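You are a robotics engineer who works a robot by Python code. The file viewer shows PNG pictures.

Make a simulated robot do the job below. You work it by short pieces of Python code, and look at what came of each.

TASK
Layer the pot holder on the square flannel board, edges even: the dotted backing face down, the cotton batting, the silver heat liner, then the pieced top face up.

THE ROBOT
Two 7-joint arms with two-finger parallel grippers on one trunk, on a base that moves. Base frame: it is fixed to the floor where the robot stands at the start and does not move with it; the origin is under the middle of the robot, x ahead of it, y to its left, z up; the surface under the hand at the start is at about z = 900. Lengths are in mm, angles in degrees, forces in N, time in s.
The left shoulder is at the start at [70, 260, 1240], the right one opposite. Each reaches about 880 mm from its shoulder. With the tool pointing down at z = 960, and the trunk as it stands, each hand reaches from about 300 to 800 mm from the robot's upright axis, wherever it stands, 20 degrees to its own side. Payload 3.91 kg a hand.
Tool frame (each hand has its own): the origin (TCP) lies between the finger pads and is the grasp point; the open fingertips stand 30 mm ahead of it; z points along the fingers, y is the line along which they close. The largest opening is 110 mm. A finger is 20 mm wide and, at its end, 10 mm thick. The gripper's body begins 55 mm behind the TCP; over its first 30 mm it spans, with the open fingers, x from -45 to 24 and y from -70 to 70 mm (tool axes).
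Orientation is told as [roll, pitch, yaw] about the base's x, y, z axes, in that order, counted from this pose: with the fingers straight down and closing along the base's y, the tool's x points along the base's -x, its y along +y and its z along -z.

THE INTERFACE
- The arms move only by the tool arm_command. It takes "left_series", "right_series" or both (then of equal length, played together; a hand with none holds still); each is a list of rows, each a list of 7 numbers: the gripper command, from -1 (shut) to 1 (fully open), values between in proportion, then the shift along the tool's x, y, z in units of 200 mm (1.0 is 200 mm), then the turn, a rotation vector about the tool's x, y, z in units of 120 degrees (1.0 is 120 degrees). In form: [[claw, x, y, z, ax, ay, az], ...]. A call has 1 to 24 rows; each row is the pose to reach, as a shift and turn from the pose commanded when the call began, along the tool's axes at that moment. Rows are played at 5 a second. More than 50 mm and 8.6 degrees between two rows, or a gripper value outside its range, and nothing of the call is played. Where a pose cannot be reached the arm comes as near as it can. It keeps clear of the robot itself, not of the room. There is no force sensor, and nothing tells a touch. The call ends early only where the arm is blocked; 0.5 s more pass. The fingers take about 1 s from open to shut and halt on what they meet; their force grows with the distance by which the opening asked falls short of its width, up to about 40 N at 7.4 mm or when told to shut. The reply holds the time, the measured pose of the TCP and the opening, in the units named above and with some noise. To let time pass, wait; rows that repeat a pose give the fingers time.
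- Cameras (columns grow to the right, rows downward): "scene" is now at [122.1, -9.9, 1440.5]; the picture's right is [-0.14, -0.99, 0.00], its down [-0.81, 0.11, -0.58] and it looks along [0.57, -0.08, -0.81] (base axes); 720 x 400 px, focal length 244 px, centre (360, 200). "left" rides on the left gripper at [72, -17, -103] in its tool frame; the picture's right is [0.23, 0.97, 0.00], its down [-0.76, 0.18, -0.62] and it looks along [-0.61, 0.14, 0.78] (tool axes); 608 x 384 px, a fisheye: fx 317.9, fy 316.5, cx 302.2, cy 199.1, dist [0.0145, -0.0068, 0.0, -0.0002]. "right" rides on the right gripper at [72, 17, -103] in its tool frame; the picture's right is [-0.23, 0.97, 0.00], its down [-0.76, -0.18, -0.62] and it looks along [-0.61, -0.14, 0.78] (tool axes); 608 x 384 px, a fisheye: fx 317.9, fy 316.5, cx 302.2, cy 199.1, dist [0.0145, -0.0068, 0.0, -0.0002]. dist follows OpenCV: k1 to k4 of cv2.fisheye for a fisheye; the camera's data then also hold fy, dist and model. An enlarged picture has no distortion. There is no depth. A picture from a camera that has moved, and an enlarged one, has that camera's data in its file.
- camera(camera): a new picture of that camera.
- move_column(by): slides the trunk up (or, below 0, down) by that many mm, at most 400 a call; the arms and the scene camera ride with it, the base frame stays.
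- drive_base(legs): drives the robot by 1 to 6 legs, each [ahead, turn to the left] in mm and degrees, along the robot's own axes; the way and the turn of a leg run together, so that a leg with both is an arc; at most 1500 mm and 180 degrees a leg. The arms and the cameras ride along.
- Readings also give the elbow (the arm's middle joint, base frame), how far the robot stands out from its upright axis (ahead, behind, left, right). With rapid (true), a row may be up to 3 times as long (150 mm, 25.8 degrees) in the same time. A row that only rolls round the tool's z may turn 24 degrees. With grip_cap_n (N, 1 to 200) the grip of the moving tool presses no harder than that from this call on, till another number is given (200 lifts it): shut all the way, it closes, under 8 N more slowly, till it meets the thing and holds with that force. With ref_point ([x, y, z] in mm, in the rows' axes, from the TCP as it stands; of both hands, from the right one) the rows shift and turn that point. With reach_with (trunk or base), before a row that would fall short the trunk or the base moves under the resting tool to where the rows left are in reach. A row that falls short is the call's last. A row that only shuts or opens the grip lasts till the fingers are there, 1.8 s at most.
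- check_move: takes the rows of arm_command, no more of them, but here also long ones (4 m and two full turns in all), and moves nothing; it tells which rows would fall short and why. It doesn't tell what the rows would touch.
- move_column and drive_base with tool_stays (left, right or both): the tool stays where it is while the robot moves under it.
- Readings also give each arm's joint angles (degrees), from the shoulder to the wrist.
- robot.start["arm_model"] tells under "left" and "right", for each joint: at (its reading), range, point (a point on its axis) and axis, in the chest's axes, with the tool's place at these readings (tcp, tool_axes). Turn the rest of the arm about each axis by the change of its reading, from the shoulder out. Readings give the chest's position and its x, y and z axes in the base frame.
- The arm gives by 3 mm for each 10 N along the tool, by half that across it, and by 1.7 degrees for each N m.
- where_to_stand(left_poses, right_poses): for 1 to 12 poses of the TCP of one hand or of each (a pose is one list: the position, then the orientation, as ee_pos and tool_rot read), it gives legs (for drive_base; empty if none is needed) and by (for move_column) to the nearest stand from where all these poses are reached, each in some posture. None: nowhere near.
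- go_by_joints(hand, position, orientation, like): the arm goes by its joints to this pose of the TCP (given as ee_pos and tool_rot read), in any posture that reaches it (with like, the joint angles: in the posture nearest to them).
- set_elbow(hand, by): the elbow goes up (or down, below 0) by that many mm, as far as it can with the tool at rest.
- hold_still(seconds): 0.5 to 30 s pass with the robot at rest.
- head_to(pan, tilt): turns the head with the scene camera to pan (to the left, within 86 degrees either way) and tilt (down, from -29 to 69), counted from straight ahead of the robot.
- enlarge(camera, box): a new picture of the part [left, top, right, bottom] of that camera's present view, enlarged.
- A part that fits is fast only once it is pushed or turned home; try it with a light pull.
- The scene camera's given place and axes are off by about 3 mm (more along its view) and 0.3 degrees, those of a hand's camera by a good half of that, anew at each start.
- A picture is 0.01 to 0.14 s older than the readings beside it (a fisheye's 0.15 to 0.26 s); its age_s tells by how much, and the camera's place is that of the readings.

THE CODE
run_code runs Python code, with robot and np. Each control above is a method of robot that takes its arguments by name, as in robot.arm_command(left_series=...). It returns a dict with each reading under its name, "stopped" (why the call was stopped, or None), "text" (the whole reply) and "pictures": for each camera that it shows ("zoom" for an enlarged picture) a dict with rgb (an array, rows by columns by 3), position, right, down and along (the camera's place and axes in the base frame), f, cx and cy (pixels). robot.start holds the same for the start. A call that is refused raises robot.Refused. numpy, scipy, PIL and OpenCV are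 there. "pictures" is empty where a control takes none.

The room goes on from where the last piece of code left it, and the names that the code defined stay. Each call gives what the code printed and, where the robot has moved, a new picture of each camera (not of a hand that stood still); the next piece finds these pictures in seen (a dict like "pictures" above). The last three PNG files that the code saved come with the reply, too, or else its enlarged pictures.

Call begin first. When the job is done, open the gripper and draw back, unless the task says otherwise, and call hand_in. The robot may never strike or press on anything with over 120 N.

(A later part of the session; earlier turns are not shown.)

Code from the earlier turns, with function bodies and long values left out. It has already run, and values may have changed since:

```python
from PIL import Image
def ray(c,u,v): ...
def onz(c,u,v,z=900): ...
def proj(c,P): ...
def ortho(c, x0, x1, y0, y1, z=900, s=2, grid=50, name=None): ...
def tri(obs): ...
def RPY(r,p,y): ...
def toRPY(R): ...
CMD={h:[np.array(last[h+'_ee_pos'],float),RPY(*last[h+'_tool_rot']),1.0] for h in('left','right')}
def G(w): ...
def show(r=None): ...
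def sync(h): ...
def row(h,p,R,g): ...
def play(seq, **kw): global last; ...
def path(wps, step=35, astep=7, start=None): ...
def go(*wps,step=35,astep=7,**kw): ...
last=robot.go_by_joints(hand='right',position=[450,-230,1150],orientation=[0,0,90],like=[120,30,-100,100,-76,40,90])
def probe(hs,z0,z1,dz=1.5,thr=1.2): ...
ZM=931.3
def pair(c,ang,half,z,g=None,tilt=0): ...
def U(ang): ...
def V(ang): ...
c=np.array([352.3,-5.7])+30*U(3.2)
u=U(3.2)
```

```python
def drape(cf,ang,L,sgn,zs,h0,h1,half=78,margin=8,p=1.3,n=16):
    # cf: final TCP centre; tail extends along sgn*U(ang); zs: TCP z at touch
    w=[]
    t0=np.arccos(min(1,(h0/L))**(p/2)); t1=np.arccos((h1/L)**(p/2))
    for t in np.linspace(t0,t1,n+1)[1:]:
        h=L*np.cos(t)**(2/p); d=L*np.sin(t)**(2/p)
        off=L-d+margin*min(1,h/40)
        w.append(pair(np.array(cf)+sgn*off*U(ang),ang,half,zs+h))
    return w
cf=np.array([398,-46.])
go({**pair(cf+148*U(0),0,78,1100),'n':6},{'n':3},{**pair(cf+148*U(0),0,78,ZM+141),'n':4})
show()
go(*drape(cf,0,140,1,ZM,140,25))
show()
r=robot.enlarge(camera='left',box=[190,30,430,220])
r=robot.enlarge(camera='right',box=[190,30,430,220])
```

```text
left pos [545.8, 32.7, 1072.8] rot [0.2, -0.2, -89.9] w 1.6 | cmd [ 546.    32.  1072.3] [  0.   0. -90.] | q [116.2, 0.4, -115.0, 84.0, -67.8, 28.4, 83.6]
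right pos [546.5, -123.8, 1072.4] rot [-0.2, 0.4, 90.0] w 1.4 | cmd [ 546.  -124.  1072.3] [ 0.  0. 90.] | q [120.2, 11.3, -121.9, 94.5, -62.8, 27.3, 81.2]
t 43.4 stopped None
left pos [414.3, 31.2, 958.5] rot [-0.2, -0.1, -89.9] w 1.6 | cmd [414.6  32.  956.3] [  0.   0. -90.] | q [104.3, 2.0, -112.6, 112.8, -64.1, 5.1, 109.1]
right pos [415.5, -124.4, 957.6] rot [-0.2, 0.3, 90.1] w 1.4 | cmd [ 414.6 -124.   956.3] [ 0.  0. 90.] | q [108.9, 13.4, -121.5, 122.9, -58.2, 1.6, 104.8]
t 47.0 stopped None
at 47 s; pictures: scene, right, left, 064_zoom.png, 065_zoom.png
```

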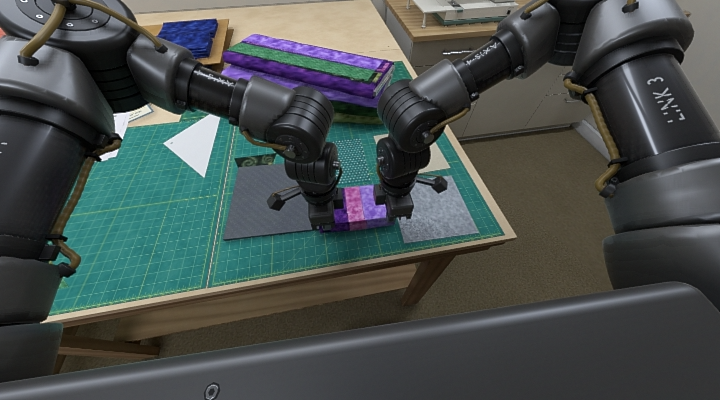

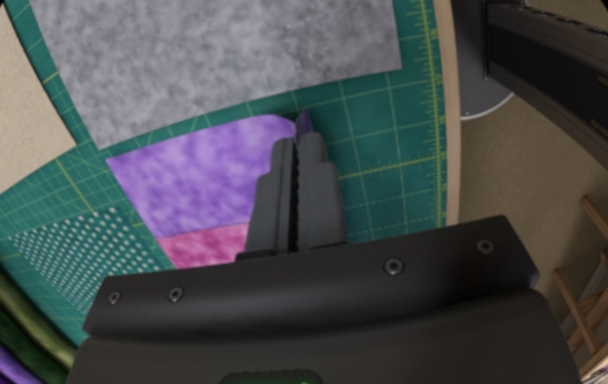

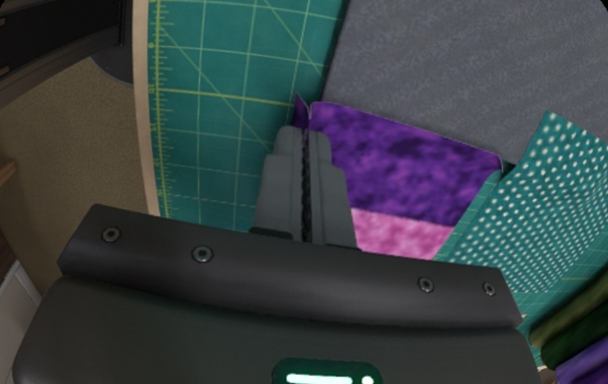

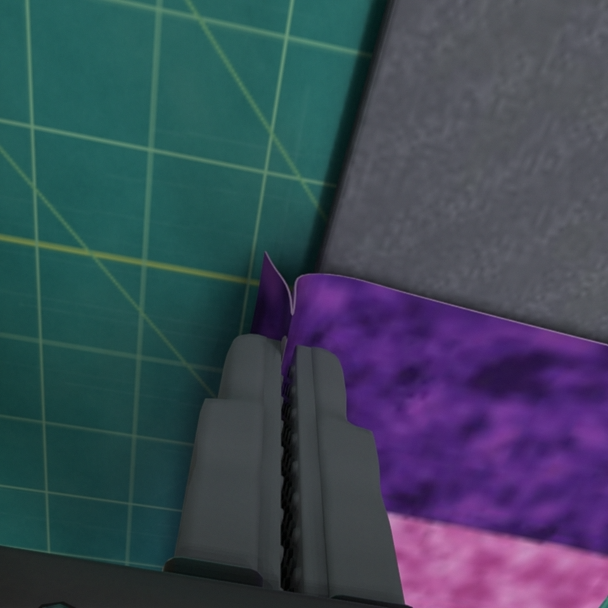

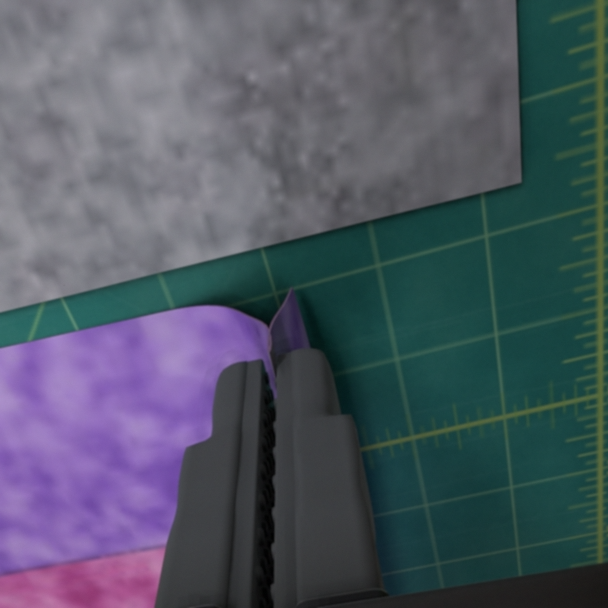

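```python
def tippair(c,ang,half,ztip,g=None,tilt=0):
    # place the fingertip centre (30 mm ahead of the TCP) at c, ztip
    w=pair(c,ang,half,ztip,g,tilt)
    for h in w: w[h]['p']=np.array(w[h]['p'])-30*w[h]['R'][:,2]
    return w
ZT=ZM-30
go({**tippair(cf+8*U(0),0,78,ZT+18,tilt=20),'n':5},{**tippair(cf+2*U(0),0,78,ZT+8,tilt=20),'n':4},{'n':1})
show()
r=robot.enlarge(camera='left',box=[190,30,430,220])
d=np.array([-np.cos(np.radians(20)),0,np.sin(np.radians(20))])*20
go({'left':dict(d=d,g=G(40)),'right':dict(d=d,g=G(40)),'n':6},{'n':2})
r=robot.enlarge(camera='left',box=[190,30,430,220])
go({'left':dict(d=[-15,0,40]),'right':dict(d=[-15,0,40]),'n':4},pair([400,-46],0,110,1020))
show()
```

```text
left pos [411.3, 32.2, 938.9] rot [-19.9, 0.2, -89.9] w 1.6 | cmd [410.3  32.  937.5] [-20.   0. -90.] | q [99.9, 2.3, -114.5, 98.7, -62.9, 26.0, 96.2]
right pos [410.5, -124.2, 939.0] rot [19.5, 0.2, 89.9] w 1.4 | cmd [ 410.3 -124.   937.5] [20.  0. 90.] | q [104.7, 13.5, -122.9, 108.7, -57.2, 24.2, 92.7]
t 49.5 stopped None
left pos [401.2, 63.7, 1021.3] rot [0.1, -0.1, -89.9] w 40.0 | cmd [ 400.   64. 1020.] [  0.   0. -90.] | q [111.9, 8.1, -107.5, 122.0, -66.6, 10.8, 113.0]
right pos [399.5, -157.7, 1020.0] rot [-0.2, 0.0, 89.8] w 39.6 | cmd [ 400. -156. 1020.] [ 0.  0. 90.] | q [118.1, 20.1, -118.6, 131.1, -59.6, 8.3, 106.8]
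t 53.8 stopped None
at 54 s; pictures: scene, right, left, 068_zoom.png, 070_zoom.png
```

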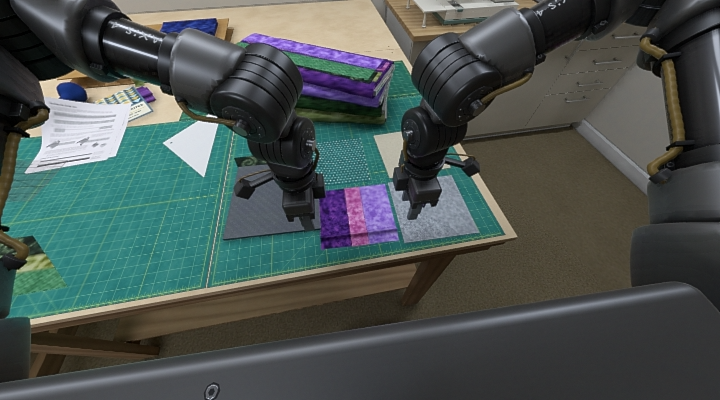

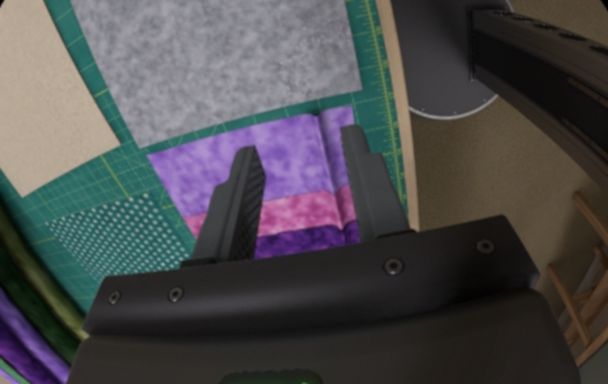

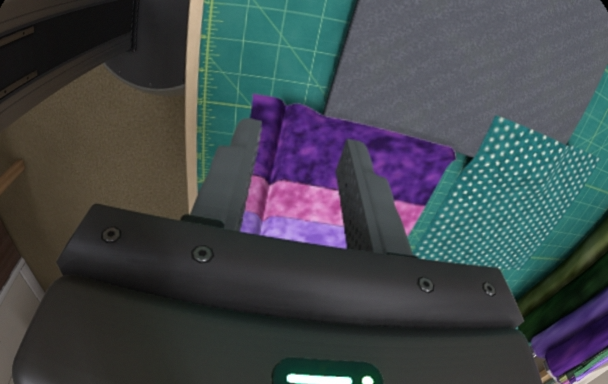

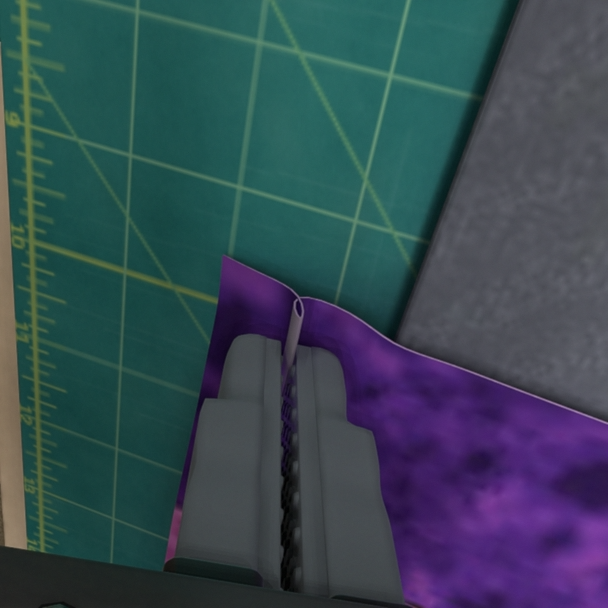

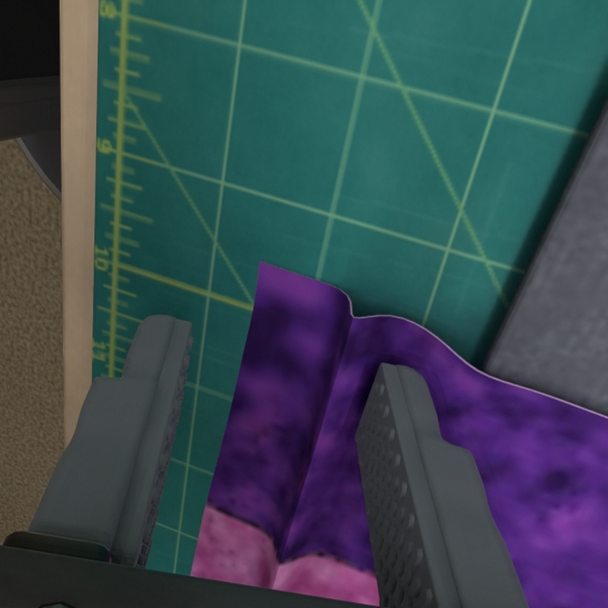

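```python
robot.hold_still(seconds=2)
r=robot.enlarge(camera='scene',box=[300,175,420,260]); z=r['pictures']['zoom']
ortho(z,320,600,-180,100,z=902,s=2.5,name='o1.png')
a=robot.enlarge(camera='left',box=[230,60,350,170])
b=robot.enlarge(camera='right',box=[270,70,390,180])
Image.fromarray(np.hstack([a['pictures']['zoom']['rgb'],b['pictures']['zoom']['rgb']])).save('o2.png')
Image.fromarray(z['rgb']).save('o3.png')
```

```text
at 56 s; pictures: scene, o1.png, o2.png, o3.png
```

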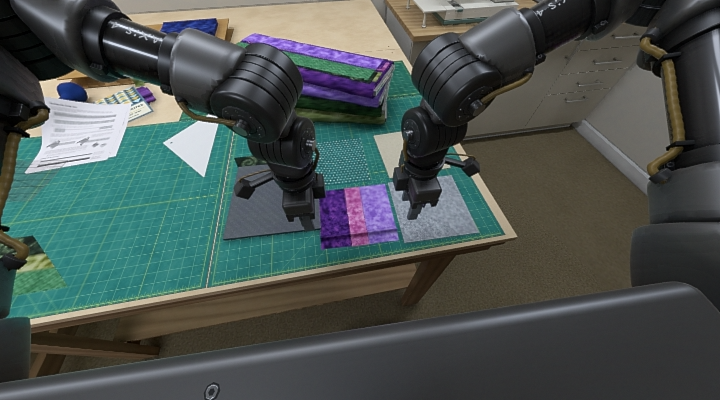

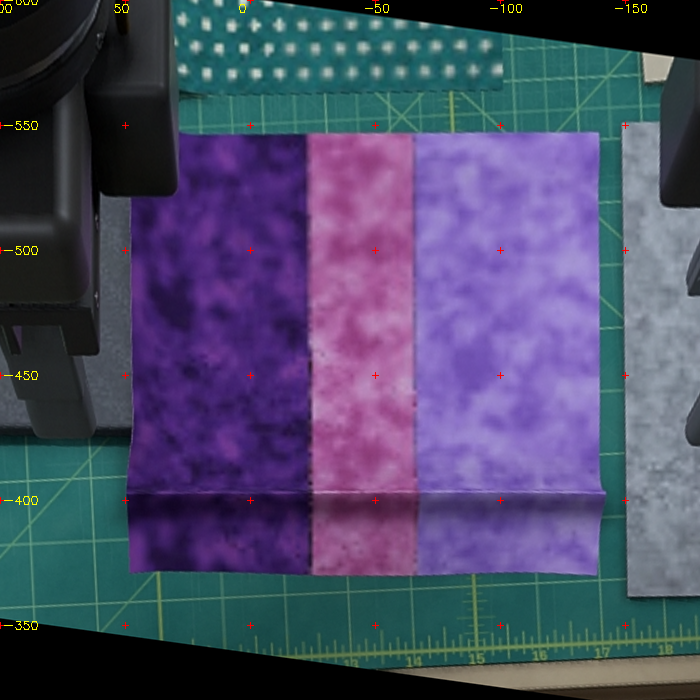

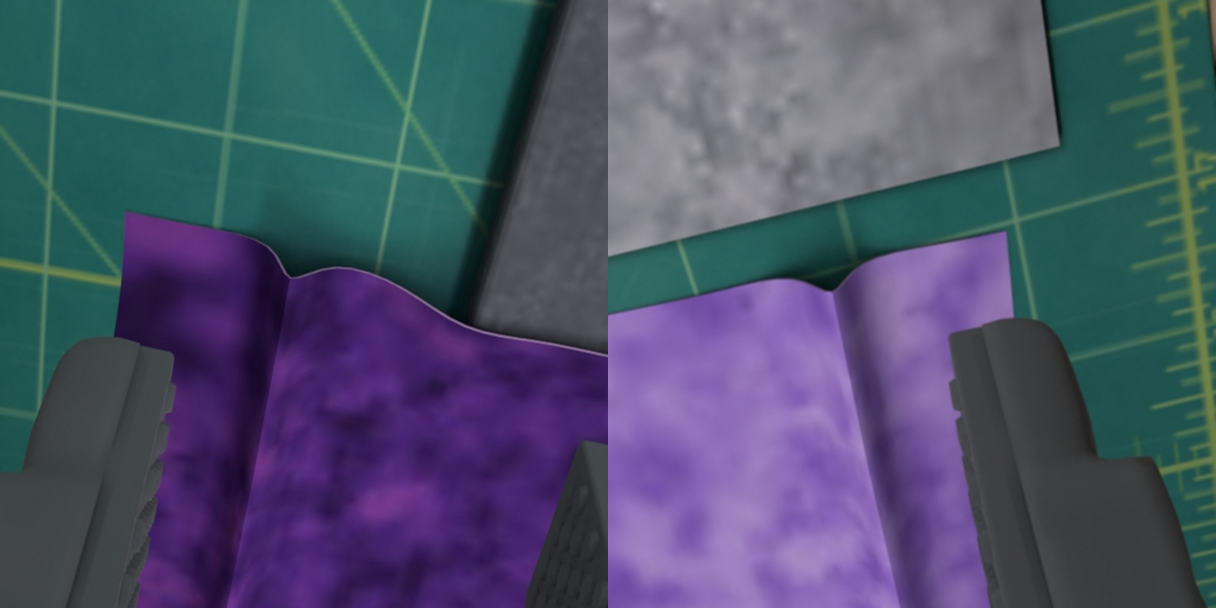

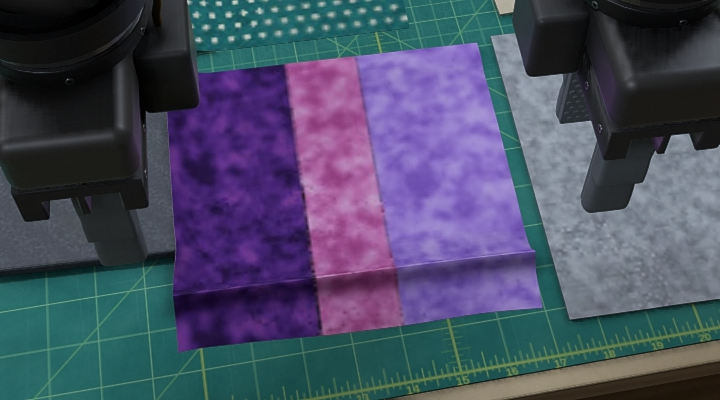

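```python
def wrists(name,bl=[190,30,430,220],br=[190,30,430,220]):
    a=robot.enlarge(camera='left',box=bl)['pictures']['zoom']; b=robot.enlarge(camera='right',box=br)['pictures']['zoom']
    Image.fromarray(np.hstack([a['rgb'],b['rgb']])).save(name); return a,b
c1=np.array([398,-46.])
go(pair(c1,0,76,955,26),{**pair(c1,0,76,936),'n':3},{**pair(c1,0,76,930.5),'n':3},{'n':2})
show(); wrists('o1.png')
go({**pair(c1-[8,0],0,76,930.5,42),'n':8},{'n':3})
show(); wrists('o2.png')
go({**pair(c1-[8,0],0,76,960),'n':4},{'n':3})
wrists('o3.png')
```

```text
left pos [397.6, 29.9, 932.9] rot [0.1, 0.0, -89.9] w 25.8 | cmd [398.   30.  930.5] [  0.   0. -90.] | q [100.9, 0.6, -113.5, 114.4, -64.3, 0.5, 111.7]
right pos [398.1, -123.0, 932.8] rot [-0.1, 0.5, 89.9] w 25.9 | cmd [ 398.  -122.   930.5] [ 0.  0. 90.] | q [105.7, 12.0, -122.6, 124.7, -57.9, -2.9, 107.5]
t 58.1 stopped None
left pos [391.4, 29.5, 933.0] rot [0.0, -0.2, -89.8] w 40.9 | cmd [390.   30.  930.5] [  0.   0. -90.] | q [100.8, 0.6, -113.2, 115.7, -64.5, -0.1, 113.1]
right pos [389.7, -122.4, 934.1] rot [0.0, 0.4, 89.7] w 40.9 | cmd [ 390.  -122.   930.5] [ 0.  0. 90.] | q [105.6, 11.8, -122.3, 126.2, -58.1, -3.6, 109.3]
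t 60.9 stopped None
at 62 s; pictures: scene, right, left, o1.png, o2.png, o3.png
```

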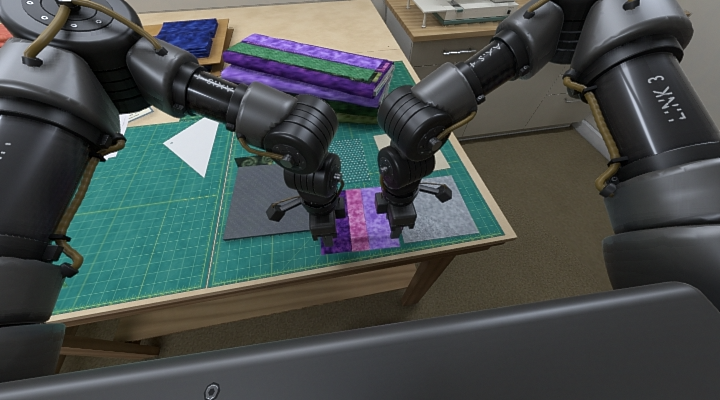

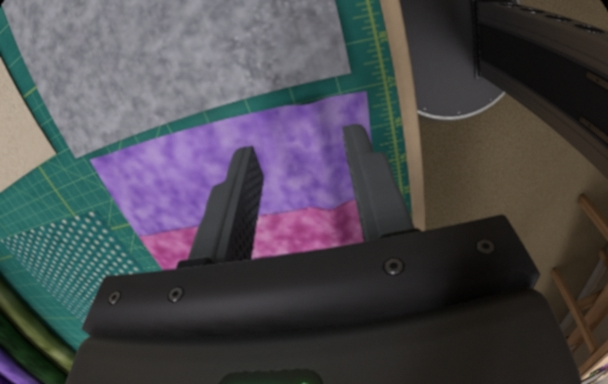

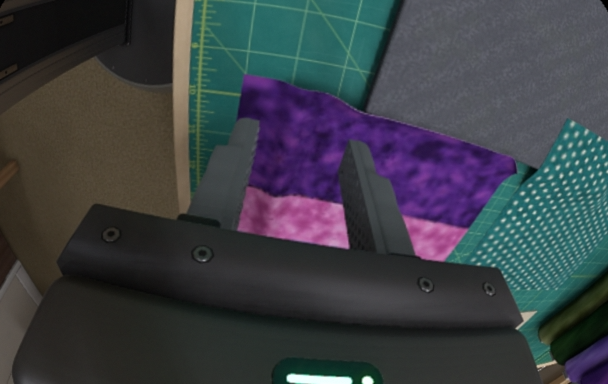

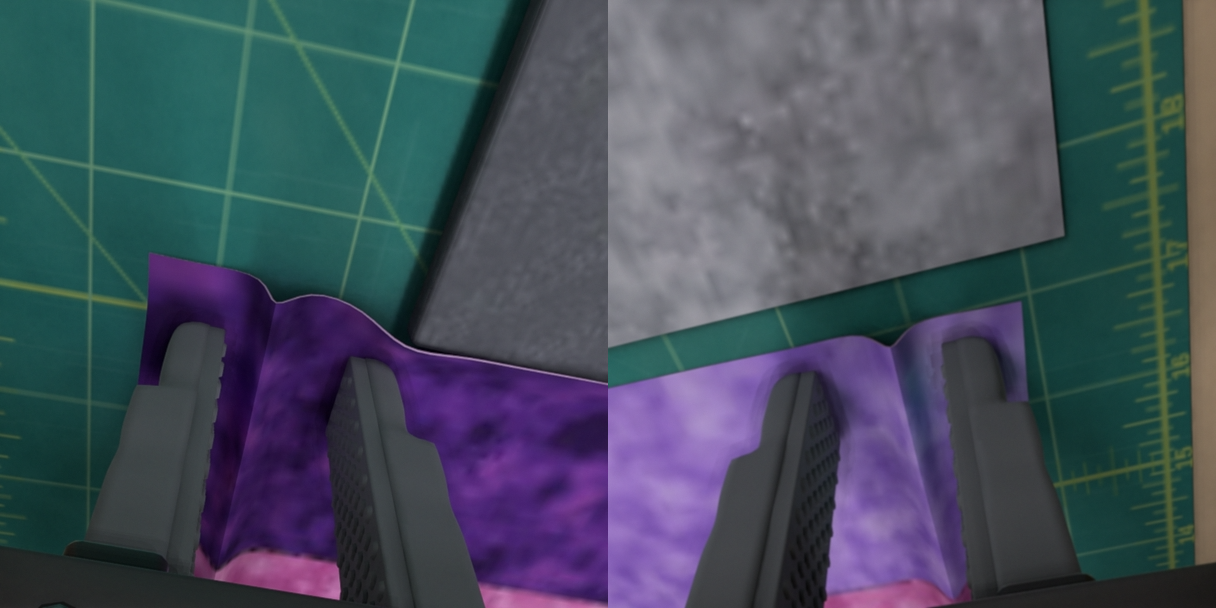

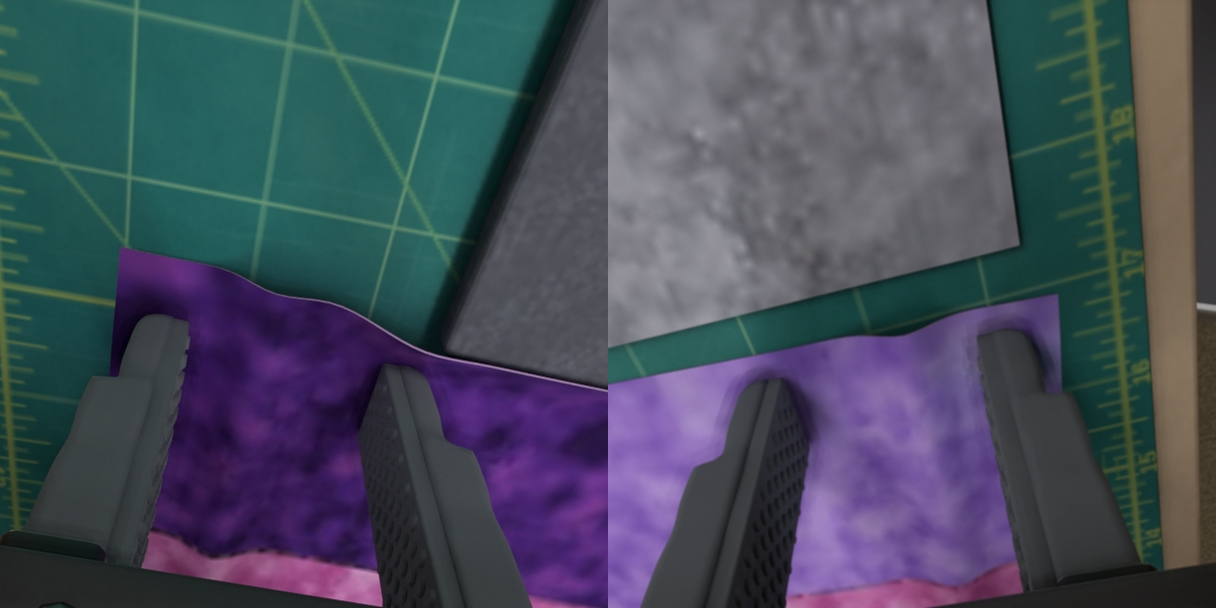

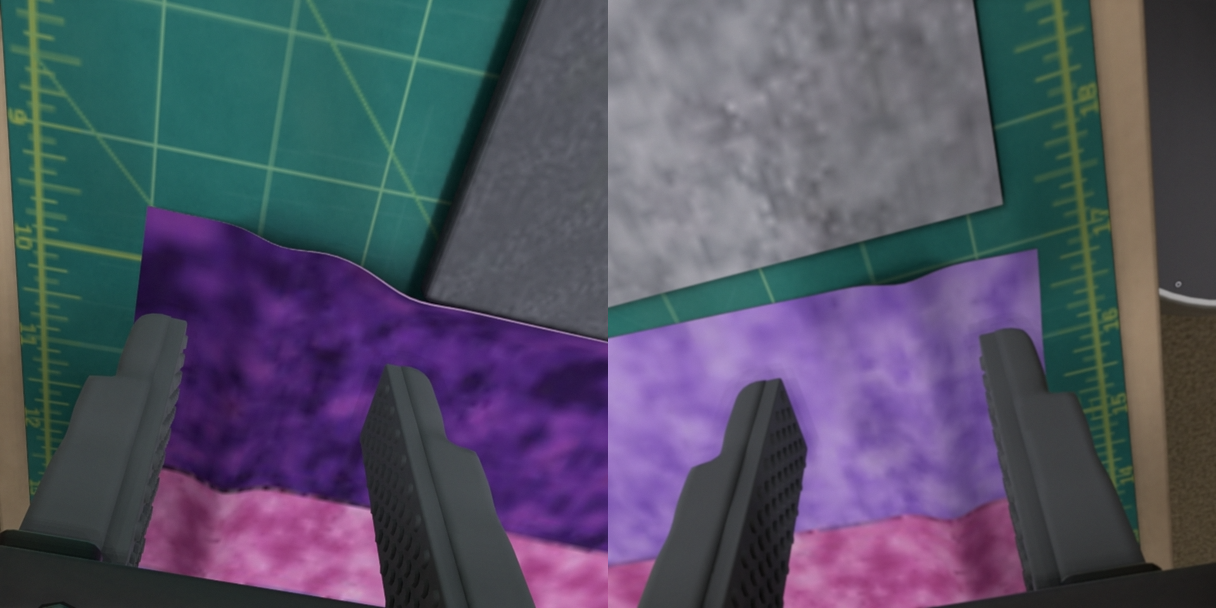

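```python
go({'left':dict(p=[400,160,1000]),'right':dict(p=[400,-230,1000])})
r=robot.enlarge(camera='scene',box=[300,175,420,260]); z=r['pictures']['zoom']
ortho(z,320,600,-180,100,z=902,s=2.5,name='o1.png')
Image.fromarray(z['rgb']).save('o3.png')
```

```text
at 64 s; pictures: scene, right, left, o1.png, o3.png
```

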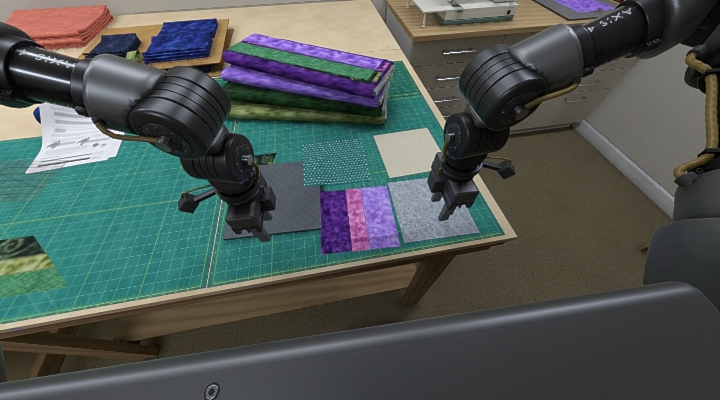

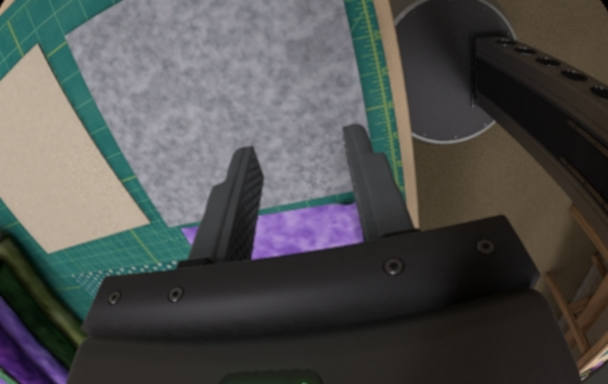

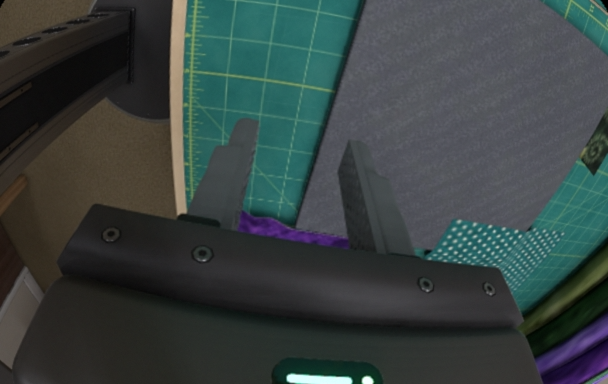

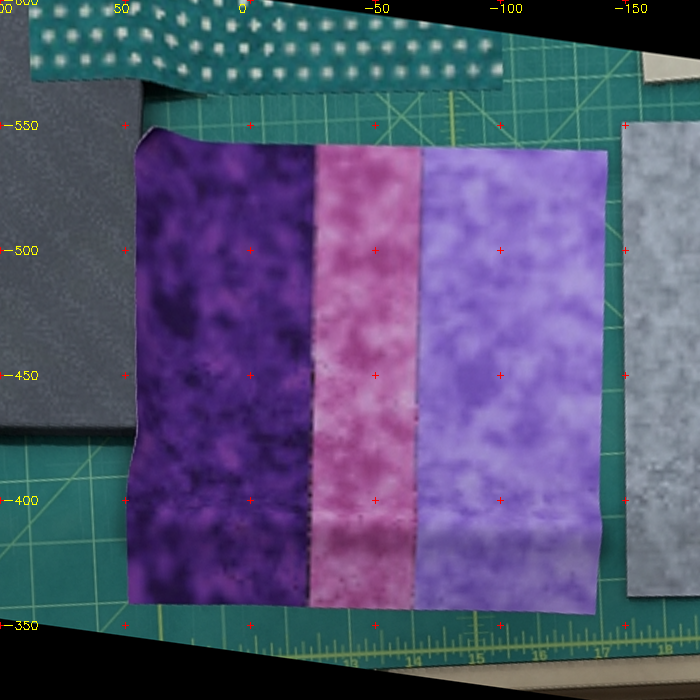

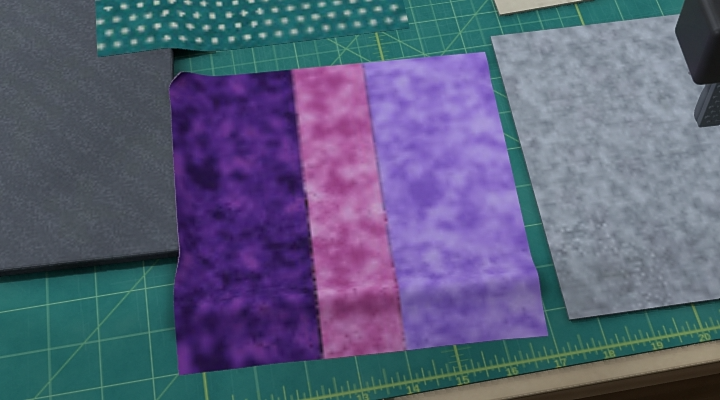

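```python
go({'right':dict(p=[387,-125,960],r=[0,0,90],g=G(2))})
for y in (-125,-85,-45,-5,30):
    go({'right':dict(p=[387,y,946]),'n':2},{'right':dict(p=[387,y,930]),'n':3},{'n':2},{'right':dict(p=[387,y,946]),'n':2})
go({'right':dict(p=[400,-60,980])})
b=robot.enlarge(camera='right',box=[190,30,430,220])
go({'right':dict(p=[400,-230,1000])})
r=robot.enlarge(camera='scene',box=[300,175,420,260]); z=r['pictures']['zoom']
ortho(z,320,600,-180,100,z=902,s=2.5,name='o1.png')
Image.fromarray(z['rgb']).save('o3.png')
Image.fromarray(b['pictures']['zoom']['rgb']).save('o2.png')
```

```text
at 80 s; pictures: scene, right, o1.png, o3.png, o2.png
```

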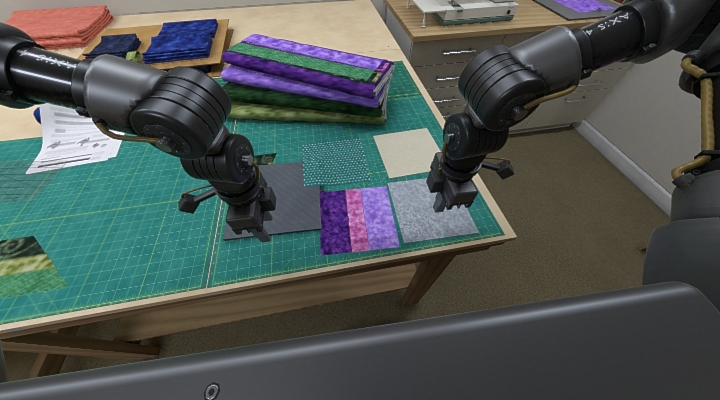

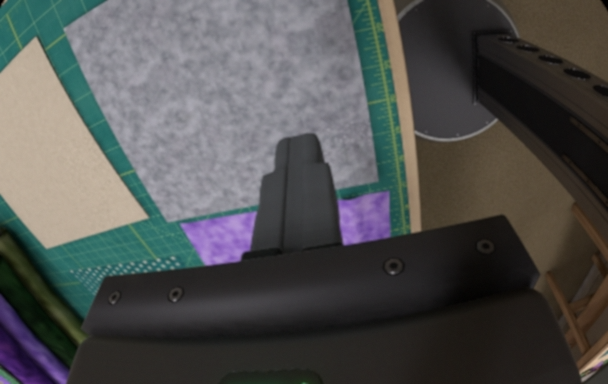

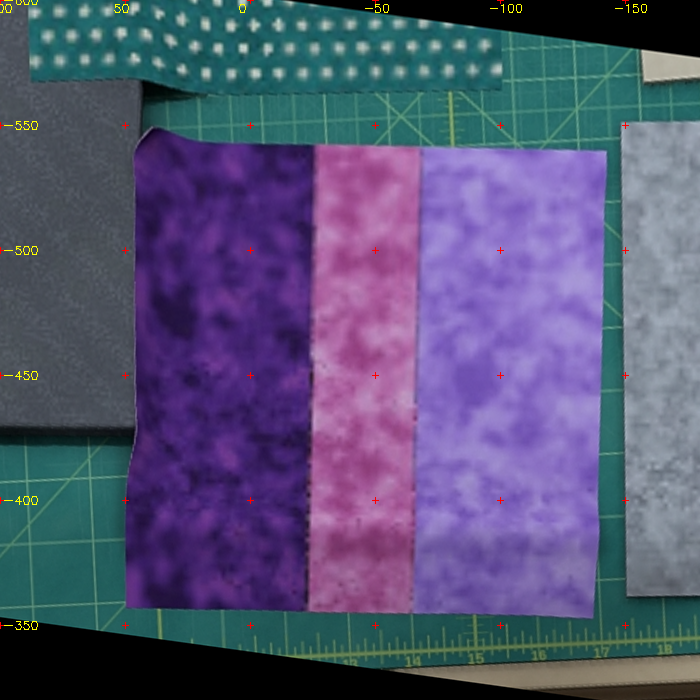

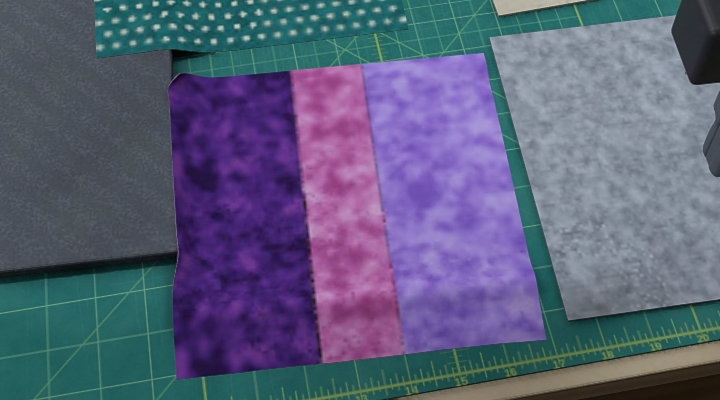

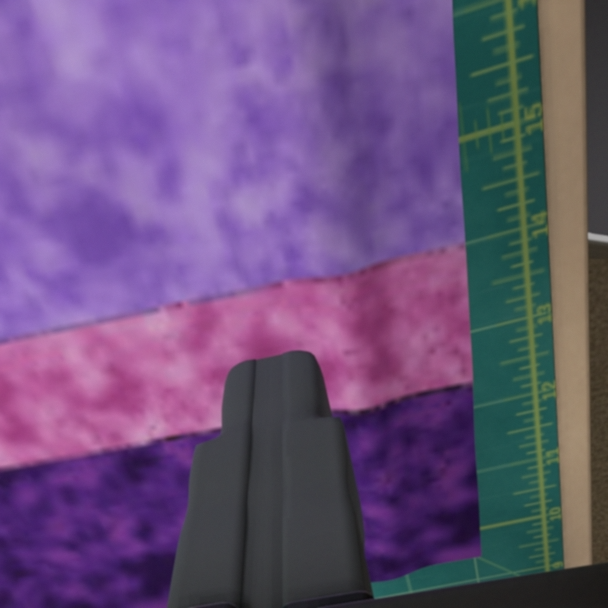

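```python
def stand(ws):
    L=[[*map(float,w['left']['p']),*map(float,toRPY(w['left']['R']))] for w in ws]
    Rr=[[*map(float,w['right']['p']),*map(float,toRPY(w['right']['R']))] for w in ws]
    return robot.where_to_stand(left_poses=L,right_poses=Rr)['text'].replace('\n',' ')
pick=[pair([593,-5],0,78,930),pair([680,-5],0,78,1100)]
print('pick',stand(pick))
for t in (0,20,30,45):
    lay=[pair([450,165],0,78,1100),tippair([597,165],0,78,915,tilt=t),pair([630,165],0,78,960)]
    print(t,stand(lay),'|',stand(lay+pick))
r=robot.enlarge(camera='scene',box=[0,220,520,400])
```

```text
pick legs: [[75.0, 0.0]] by: 0.0
0 legs: [[0.0, 45.0], [106.1, 0.0], [0.0, -45.0]] by: 0.0 | legs: [[0.0, 45.0], [106.1, 0.0], [0.0, -45.0]] by: 0.0
20 legs: [[0.0, 63.4], [167.7, 0.0], [0.0, -63.4]] by: -100.0 | legs: [[0.0, 45.0], [106.1, 0.0], [0.0, -45.0]] by: 0.0
30 legs: [[0.0, 63.4], [167.7, 0.0], [0.0, -63.4]] by: -100.0 | legs: None by: None
45 legs: None by: None | legs: None by: None
at 80 s; pictures: scene, 111_zoom.png
```

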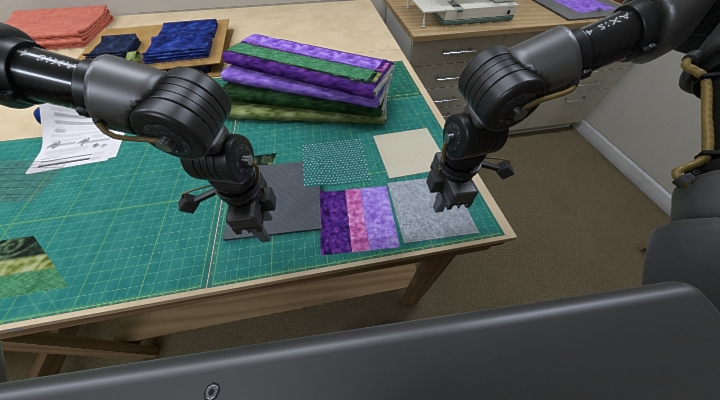

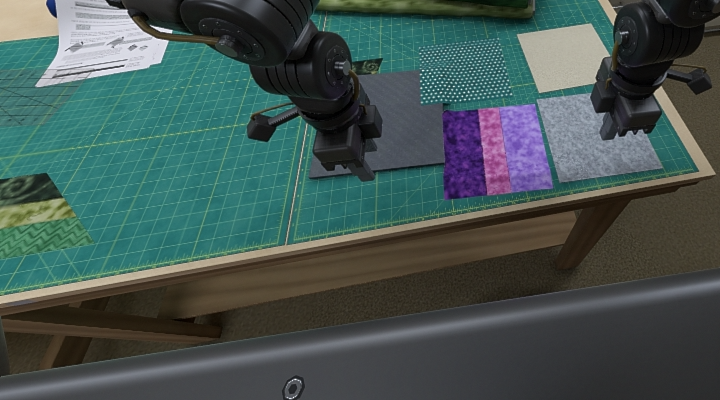

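```python
go({'left':dict(p=[420,300,1100],r=[0,0,-90],g=G(36)),'right':dict(p=[420,-300,1100],r=[0,0,90],g=G(36))})
za=robot.enlarge(camera='scene',box=[210,115,420,265])['pictures']['zoom']
def drive(legs,**kw):
    global last
    before={h:(np.array(last[h+'_ee_pos']),RPY(*last[h+'_tool_rot'])) for h in CMD}
    last=robot.drive_base(legs=legs,**kw)
    print(last['stopped'],last['robot x, y, heading'],last['chest position'],last['chest axes'][0])
    for h in CMD: sync(h)
drive([[50,0]])
show()
last=robot.head_to(pan=5,tilt=54)
zb=robot.enlarge(camera='scene',box=[250,120,480,280])['pictures']['zoom']
ortho(za,400,800,-150,320,z=911,s=2,name='o1.png')
ortho(zb,400,800,-150,320,z=911,s=2,name='o2.png')
```

```text
None [52.0, 4.5, 0.0] [48.7, -0.2, 1239.6] [1.0, 0.0001, 0.0019]
left pos [469.9, 297.8, 1102.4] rot [0.0, 0.1, -89.9] w 35.7 | cmd [ 469.9  297.8 1102.4] [  0.    0.1 -89.9] | q [130.4, 43.9, -119.5, 128.6, -72.5, 22.0, 80.7]
right pos [469.1, -298.8, 1103.4] rot [-0.3, 0.2, 89.9] w 36.2 | cmd [ 469.1 -298.8 1103.4] [-0.3  0.2 89.9] | q [133.2, 43.0, -123.7, 128.9, -69.4, 22.1, 80.8]
t 83.9 stopped None
at 85 s; pictures: scene, right, left, o1.png, o2.png
```

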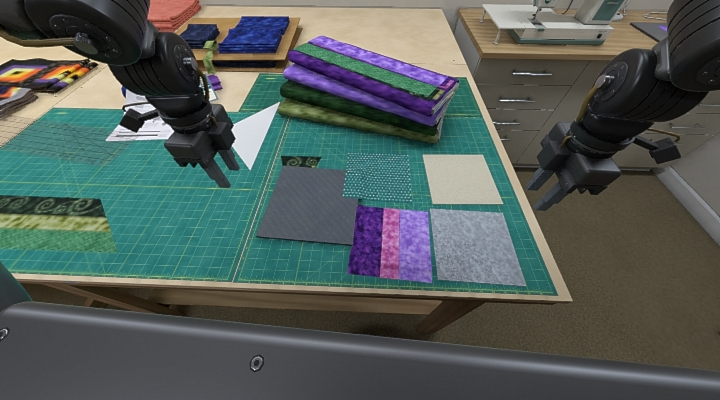

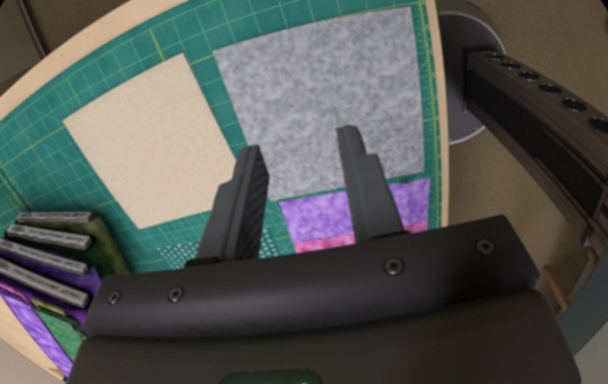

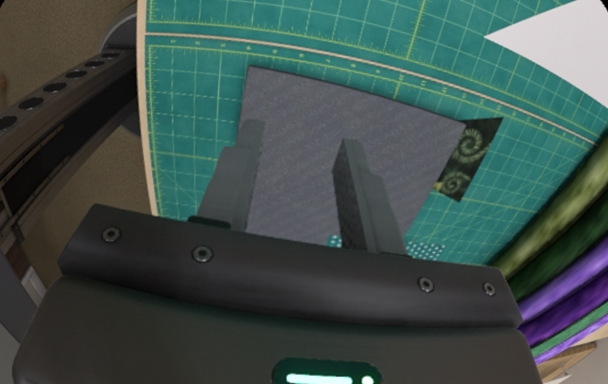

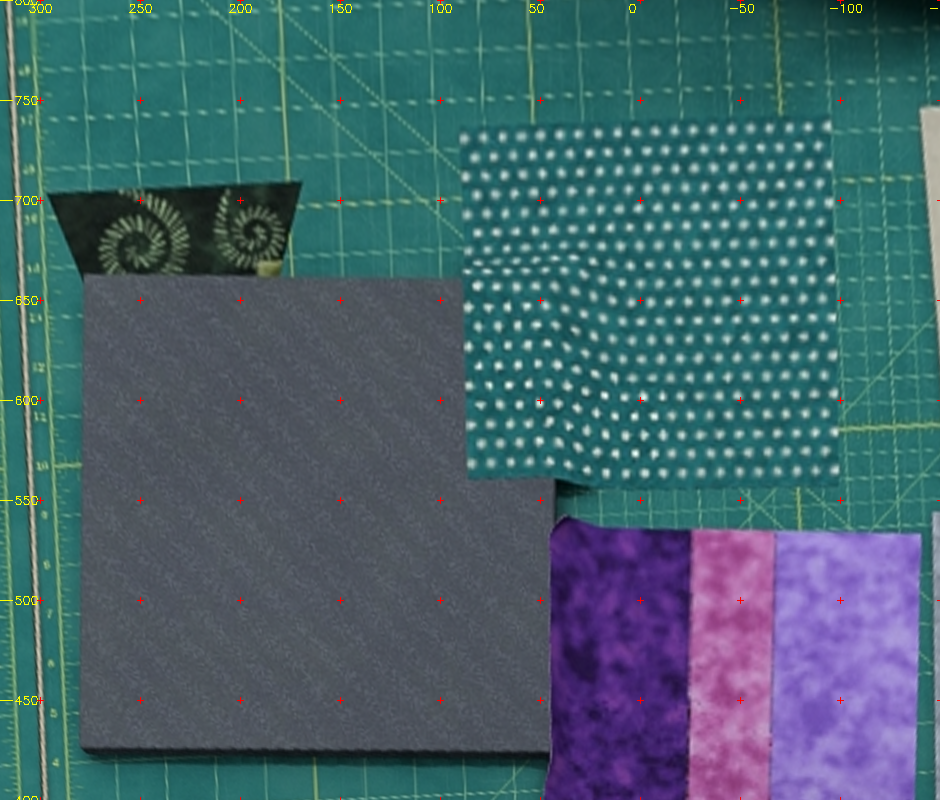

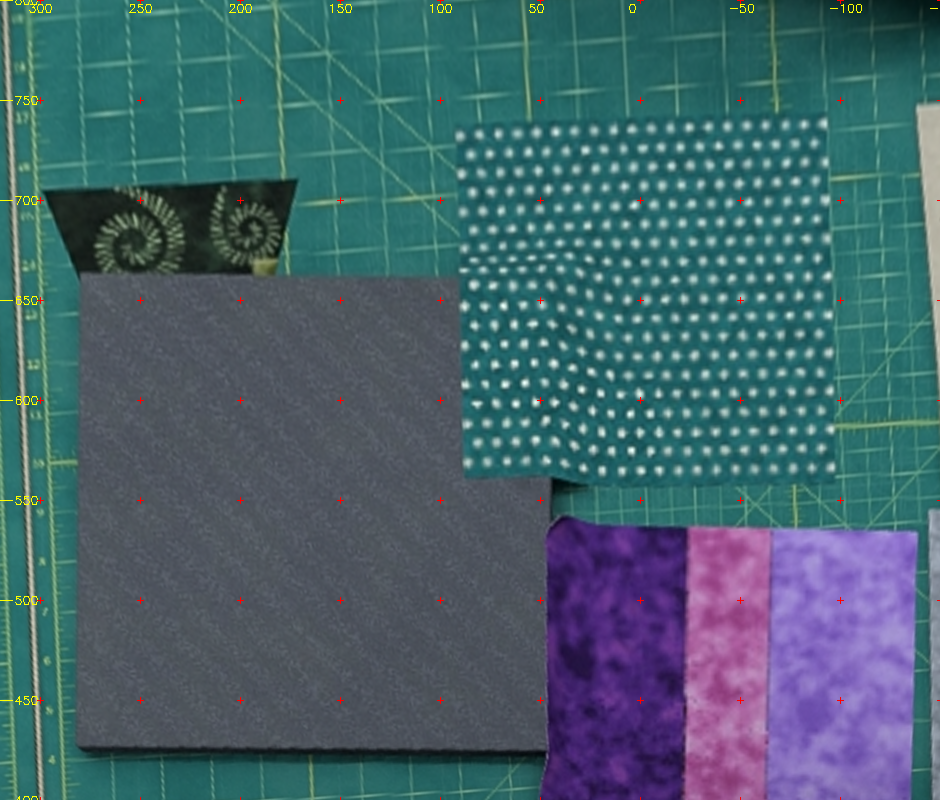

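```python
ang=1.2
cb=np.array([563.5,-4.5])+25*U(ang)
go(pair(cb,ang,110,1030,34))
w=pair(cb,ang,77,946,34); w['left']['p'][2]+=10
go(w,{'n':2},step=25)
show()
a,b=wrists('o1.png')
i1=ortho(a,520,660,20,140,z=912,s=4,grid=10); i2=ortho(b,520,660,-150,-30,z=902,s=4,grid=10)
Image.fromarray(np.hstack([i1,i2])).save('o2.png')
```

```text
left pos [588.5, 72.1, 954.8] rot [-0.1, -0.3, -88.9] w 34.8 | cmd [586.9  73.  956. ] [  0.    0.  -88.8] | q [104.1, 5.6, -119.2, 89.9, -62.0, 14.0, 85.3]
right pos [591.4, -82.9, 944.2] rot [0.1, 0.1, 91.4] w 35.1 | cmd [590.1 -81.  946. ] [ 0.   0.  91.2] | q [104.4, 5.7, -122.5, 89.8, -59.1, 14.5, 82.6]
t 90.0 stopped None
at 90 s; pictures: scene, right, left, o1.png, o2.png
```

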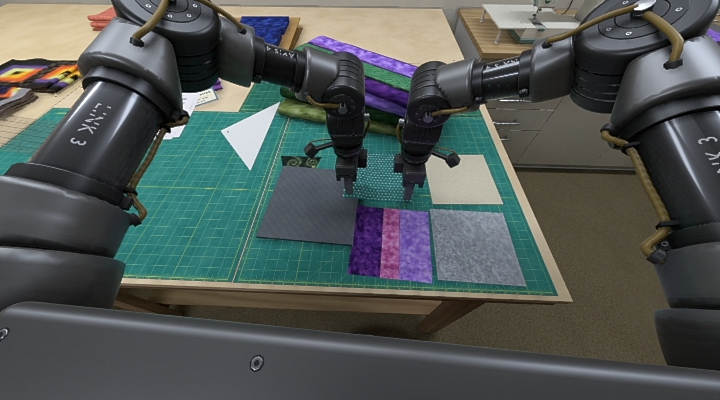

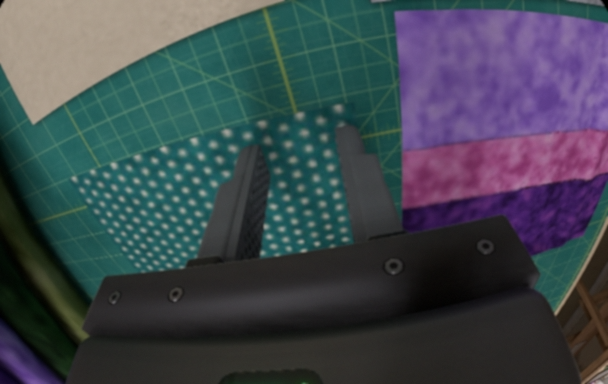

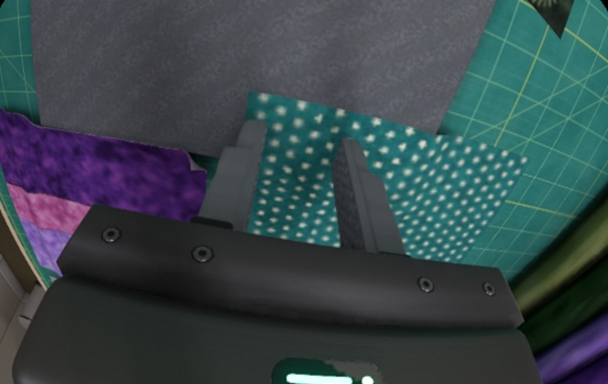

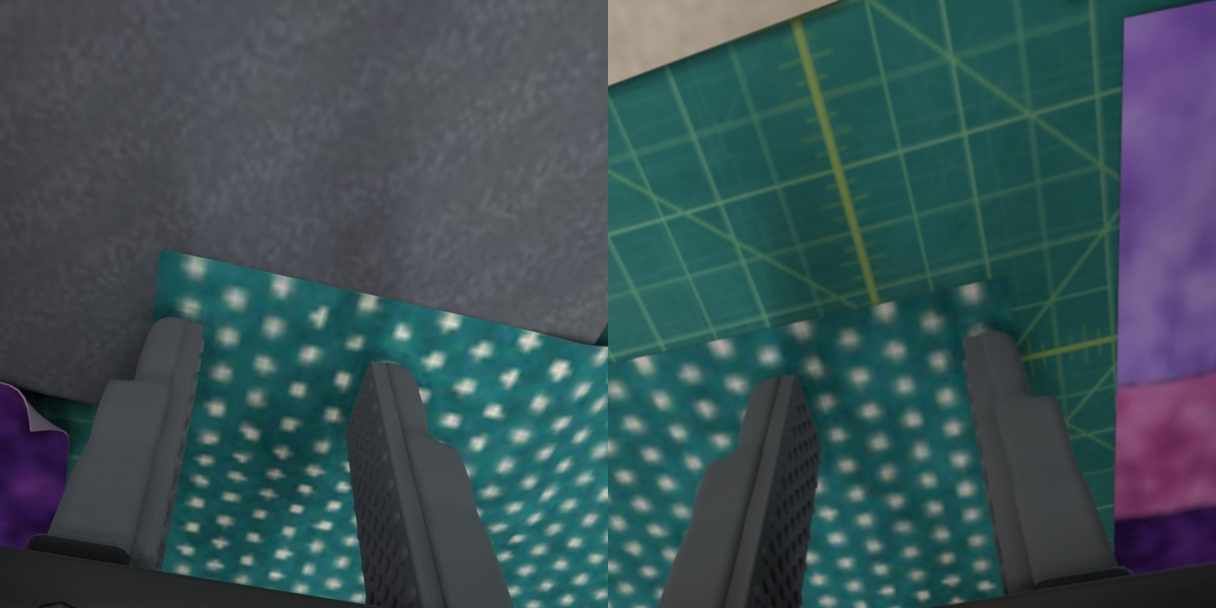

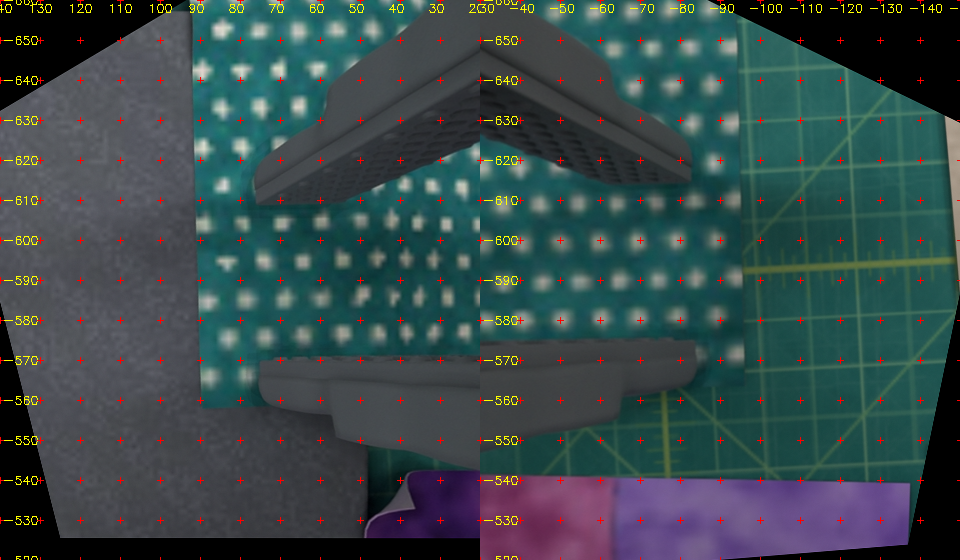

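```python
cb=np.array([584.5,-2.7])
def pb(z,g):
    w=pair(cb,ang,77,z,g); w['left']['p'][2]+=9.7; return w
go({**pb(937,34),'n':3},{**pb(929.7,34),'n':4},{'n':2})
show(); wrists('o1.png')
go({**pb(929.7,0),'n':8},{'n':3})
show(); wrists('o2.png')
```

```text
left pos [582.6, 73.4, 941.1] rot [0.2, -0.3, -88.8] w 34.8 | cmd [582.9  74.3 939.4] [  0.    0.  -88.8] | q [102.5, 5.8, -119.5, 90.5, -61.4, 12.1, 85.7]
right pos [586.7, -80.8, 933.8] rot [-0.1, -0.4, 91.4] w 32.5 | cmd [586.1 -79.7 929.7] [ 0.   0.  91.2] | q [103.3, 5.7, -123.3, 90.6, -57.6, 12.9, 83.4]
t 91.8 stopped None
left pos [582.7, 73.4, 940.5] rot [0.1, -0.2, -88.8] w 1.6 | cmd [582.9  74.3 939.4] [  0.    0.  -88.8] | q [102.4, 5.8, -119.4, 90.4, -61.5, 12.2, 85.7]
right pos [586.5, -80.6, 933.8] rot [0.0, -0.1, 91.1] w 1.6 | cmd [586.1 -79.7 929.7] [ 0.   0.  91.2] | q [103.2, 5.5, -123.2, 90.3, -57.9, 13.1, 83.5]
t 96.6 stopped None
at 97 s; pictures: scene, right, left, o1.png, o2.png
```

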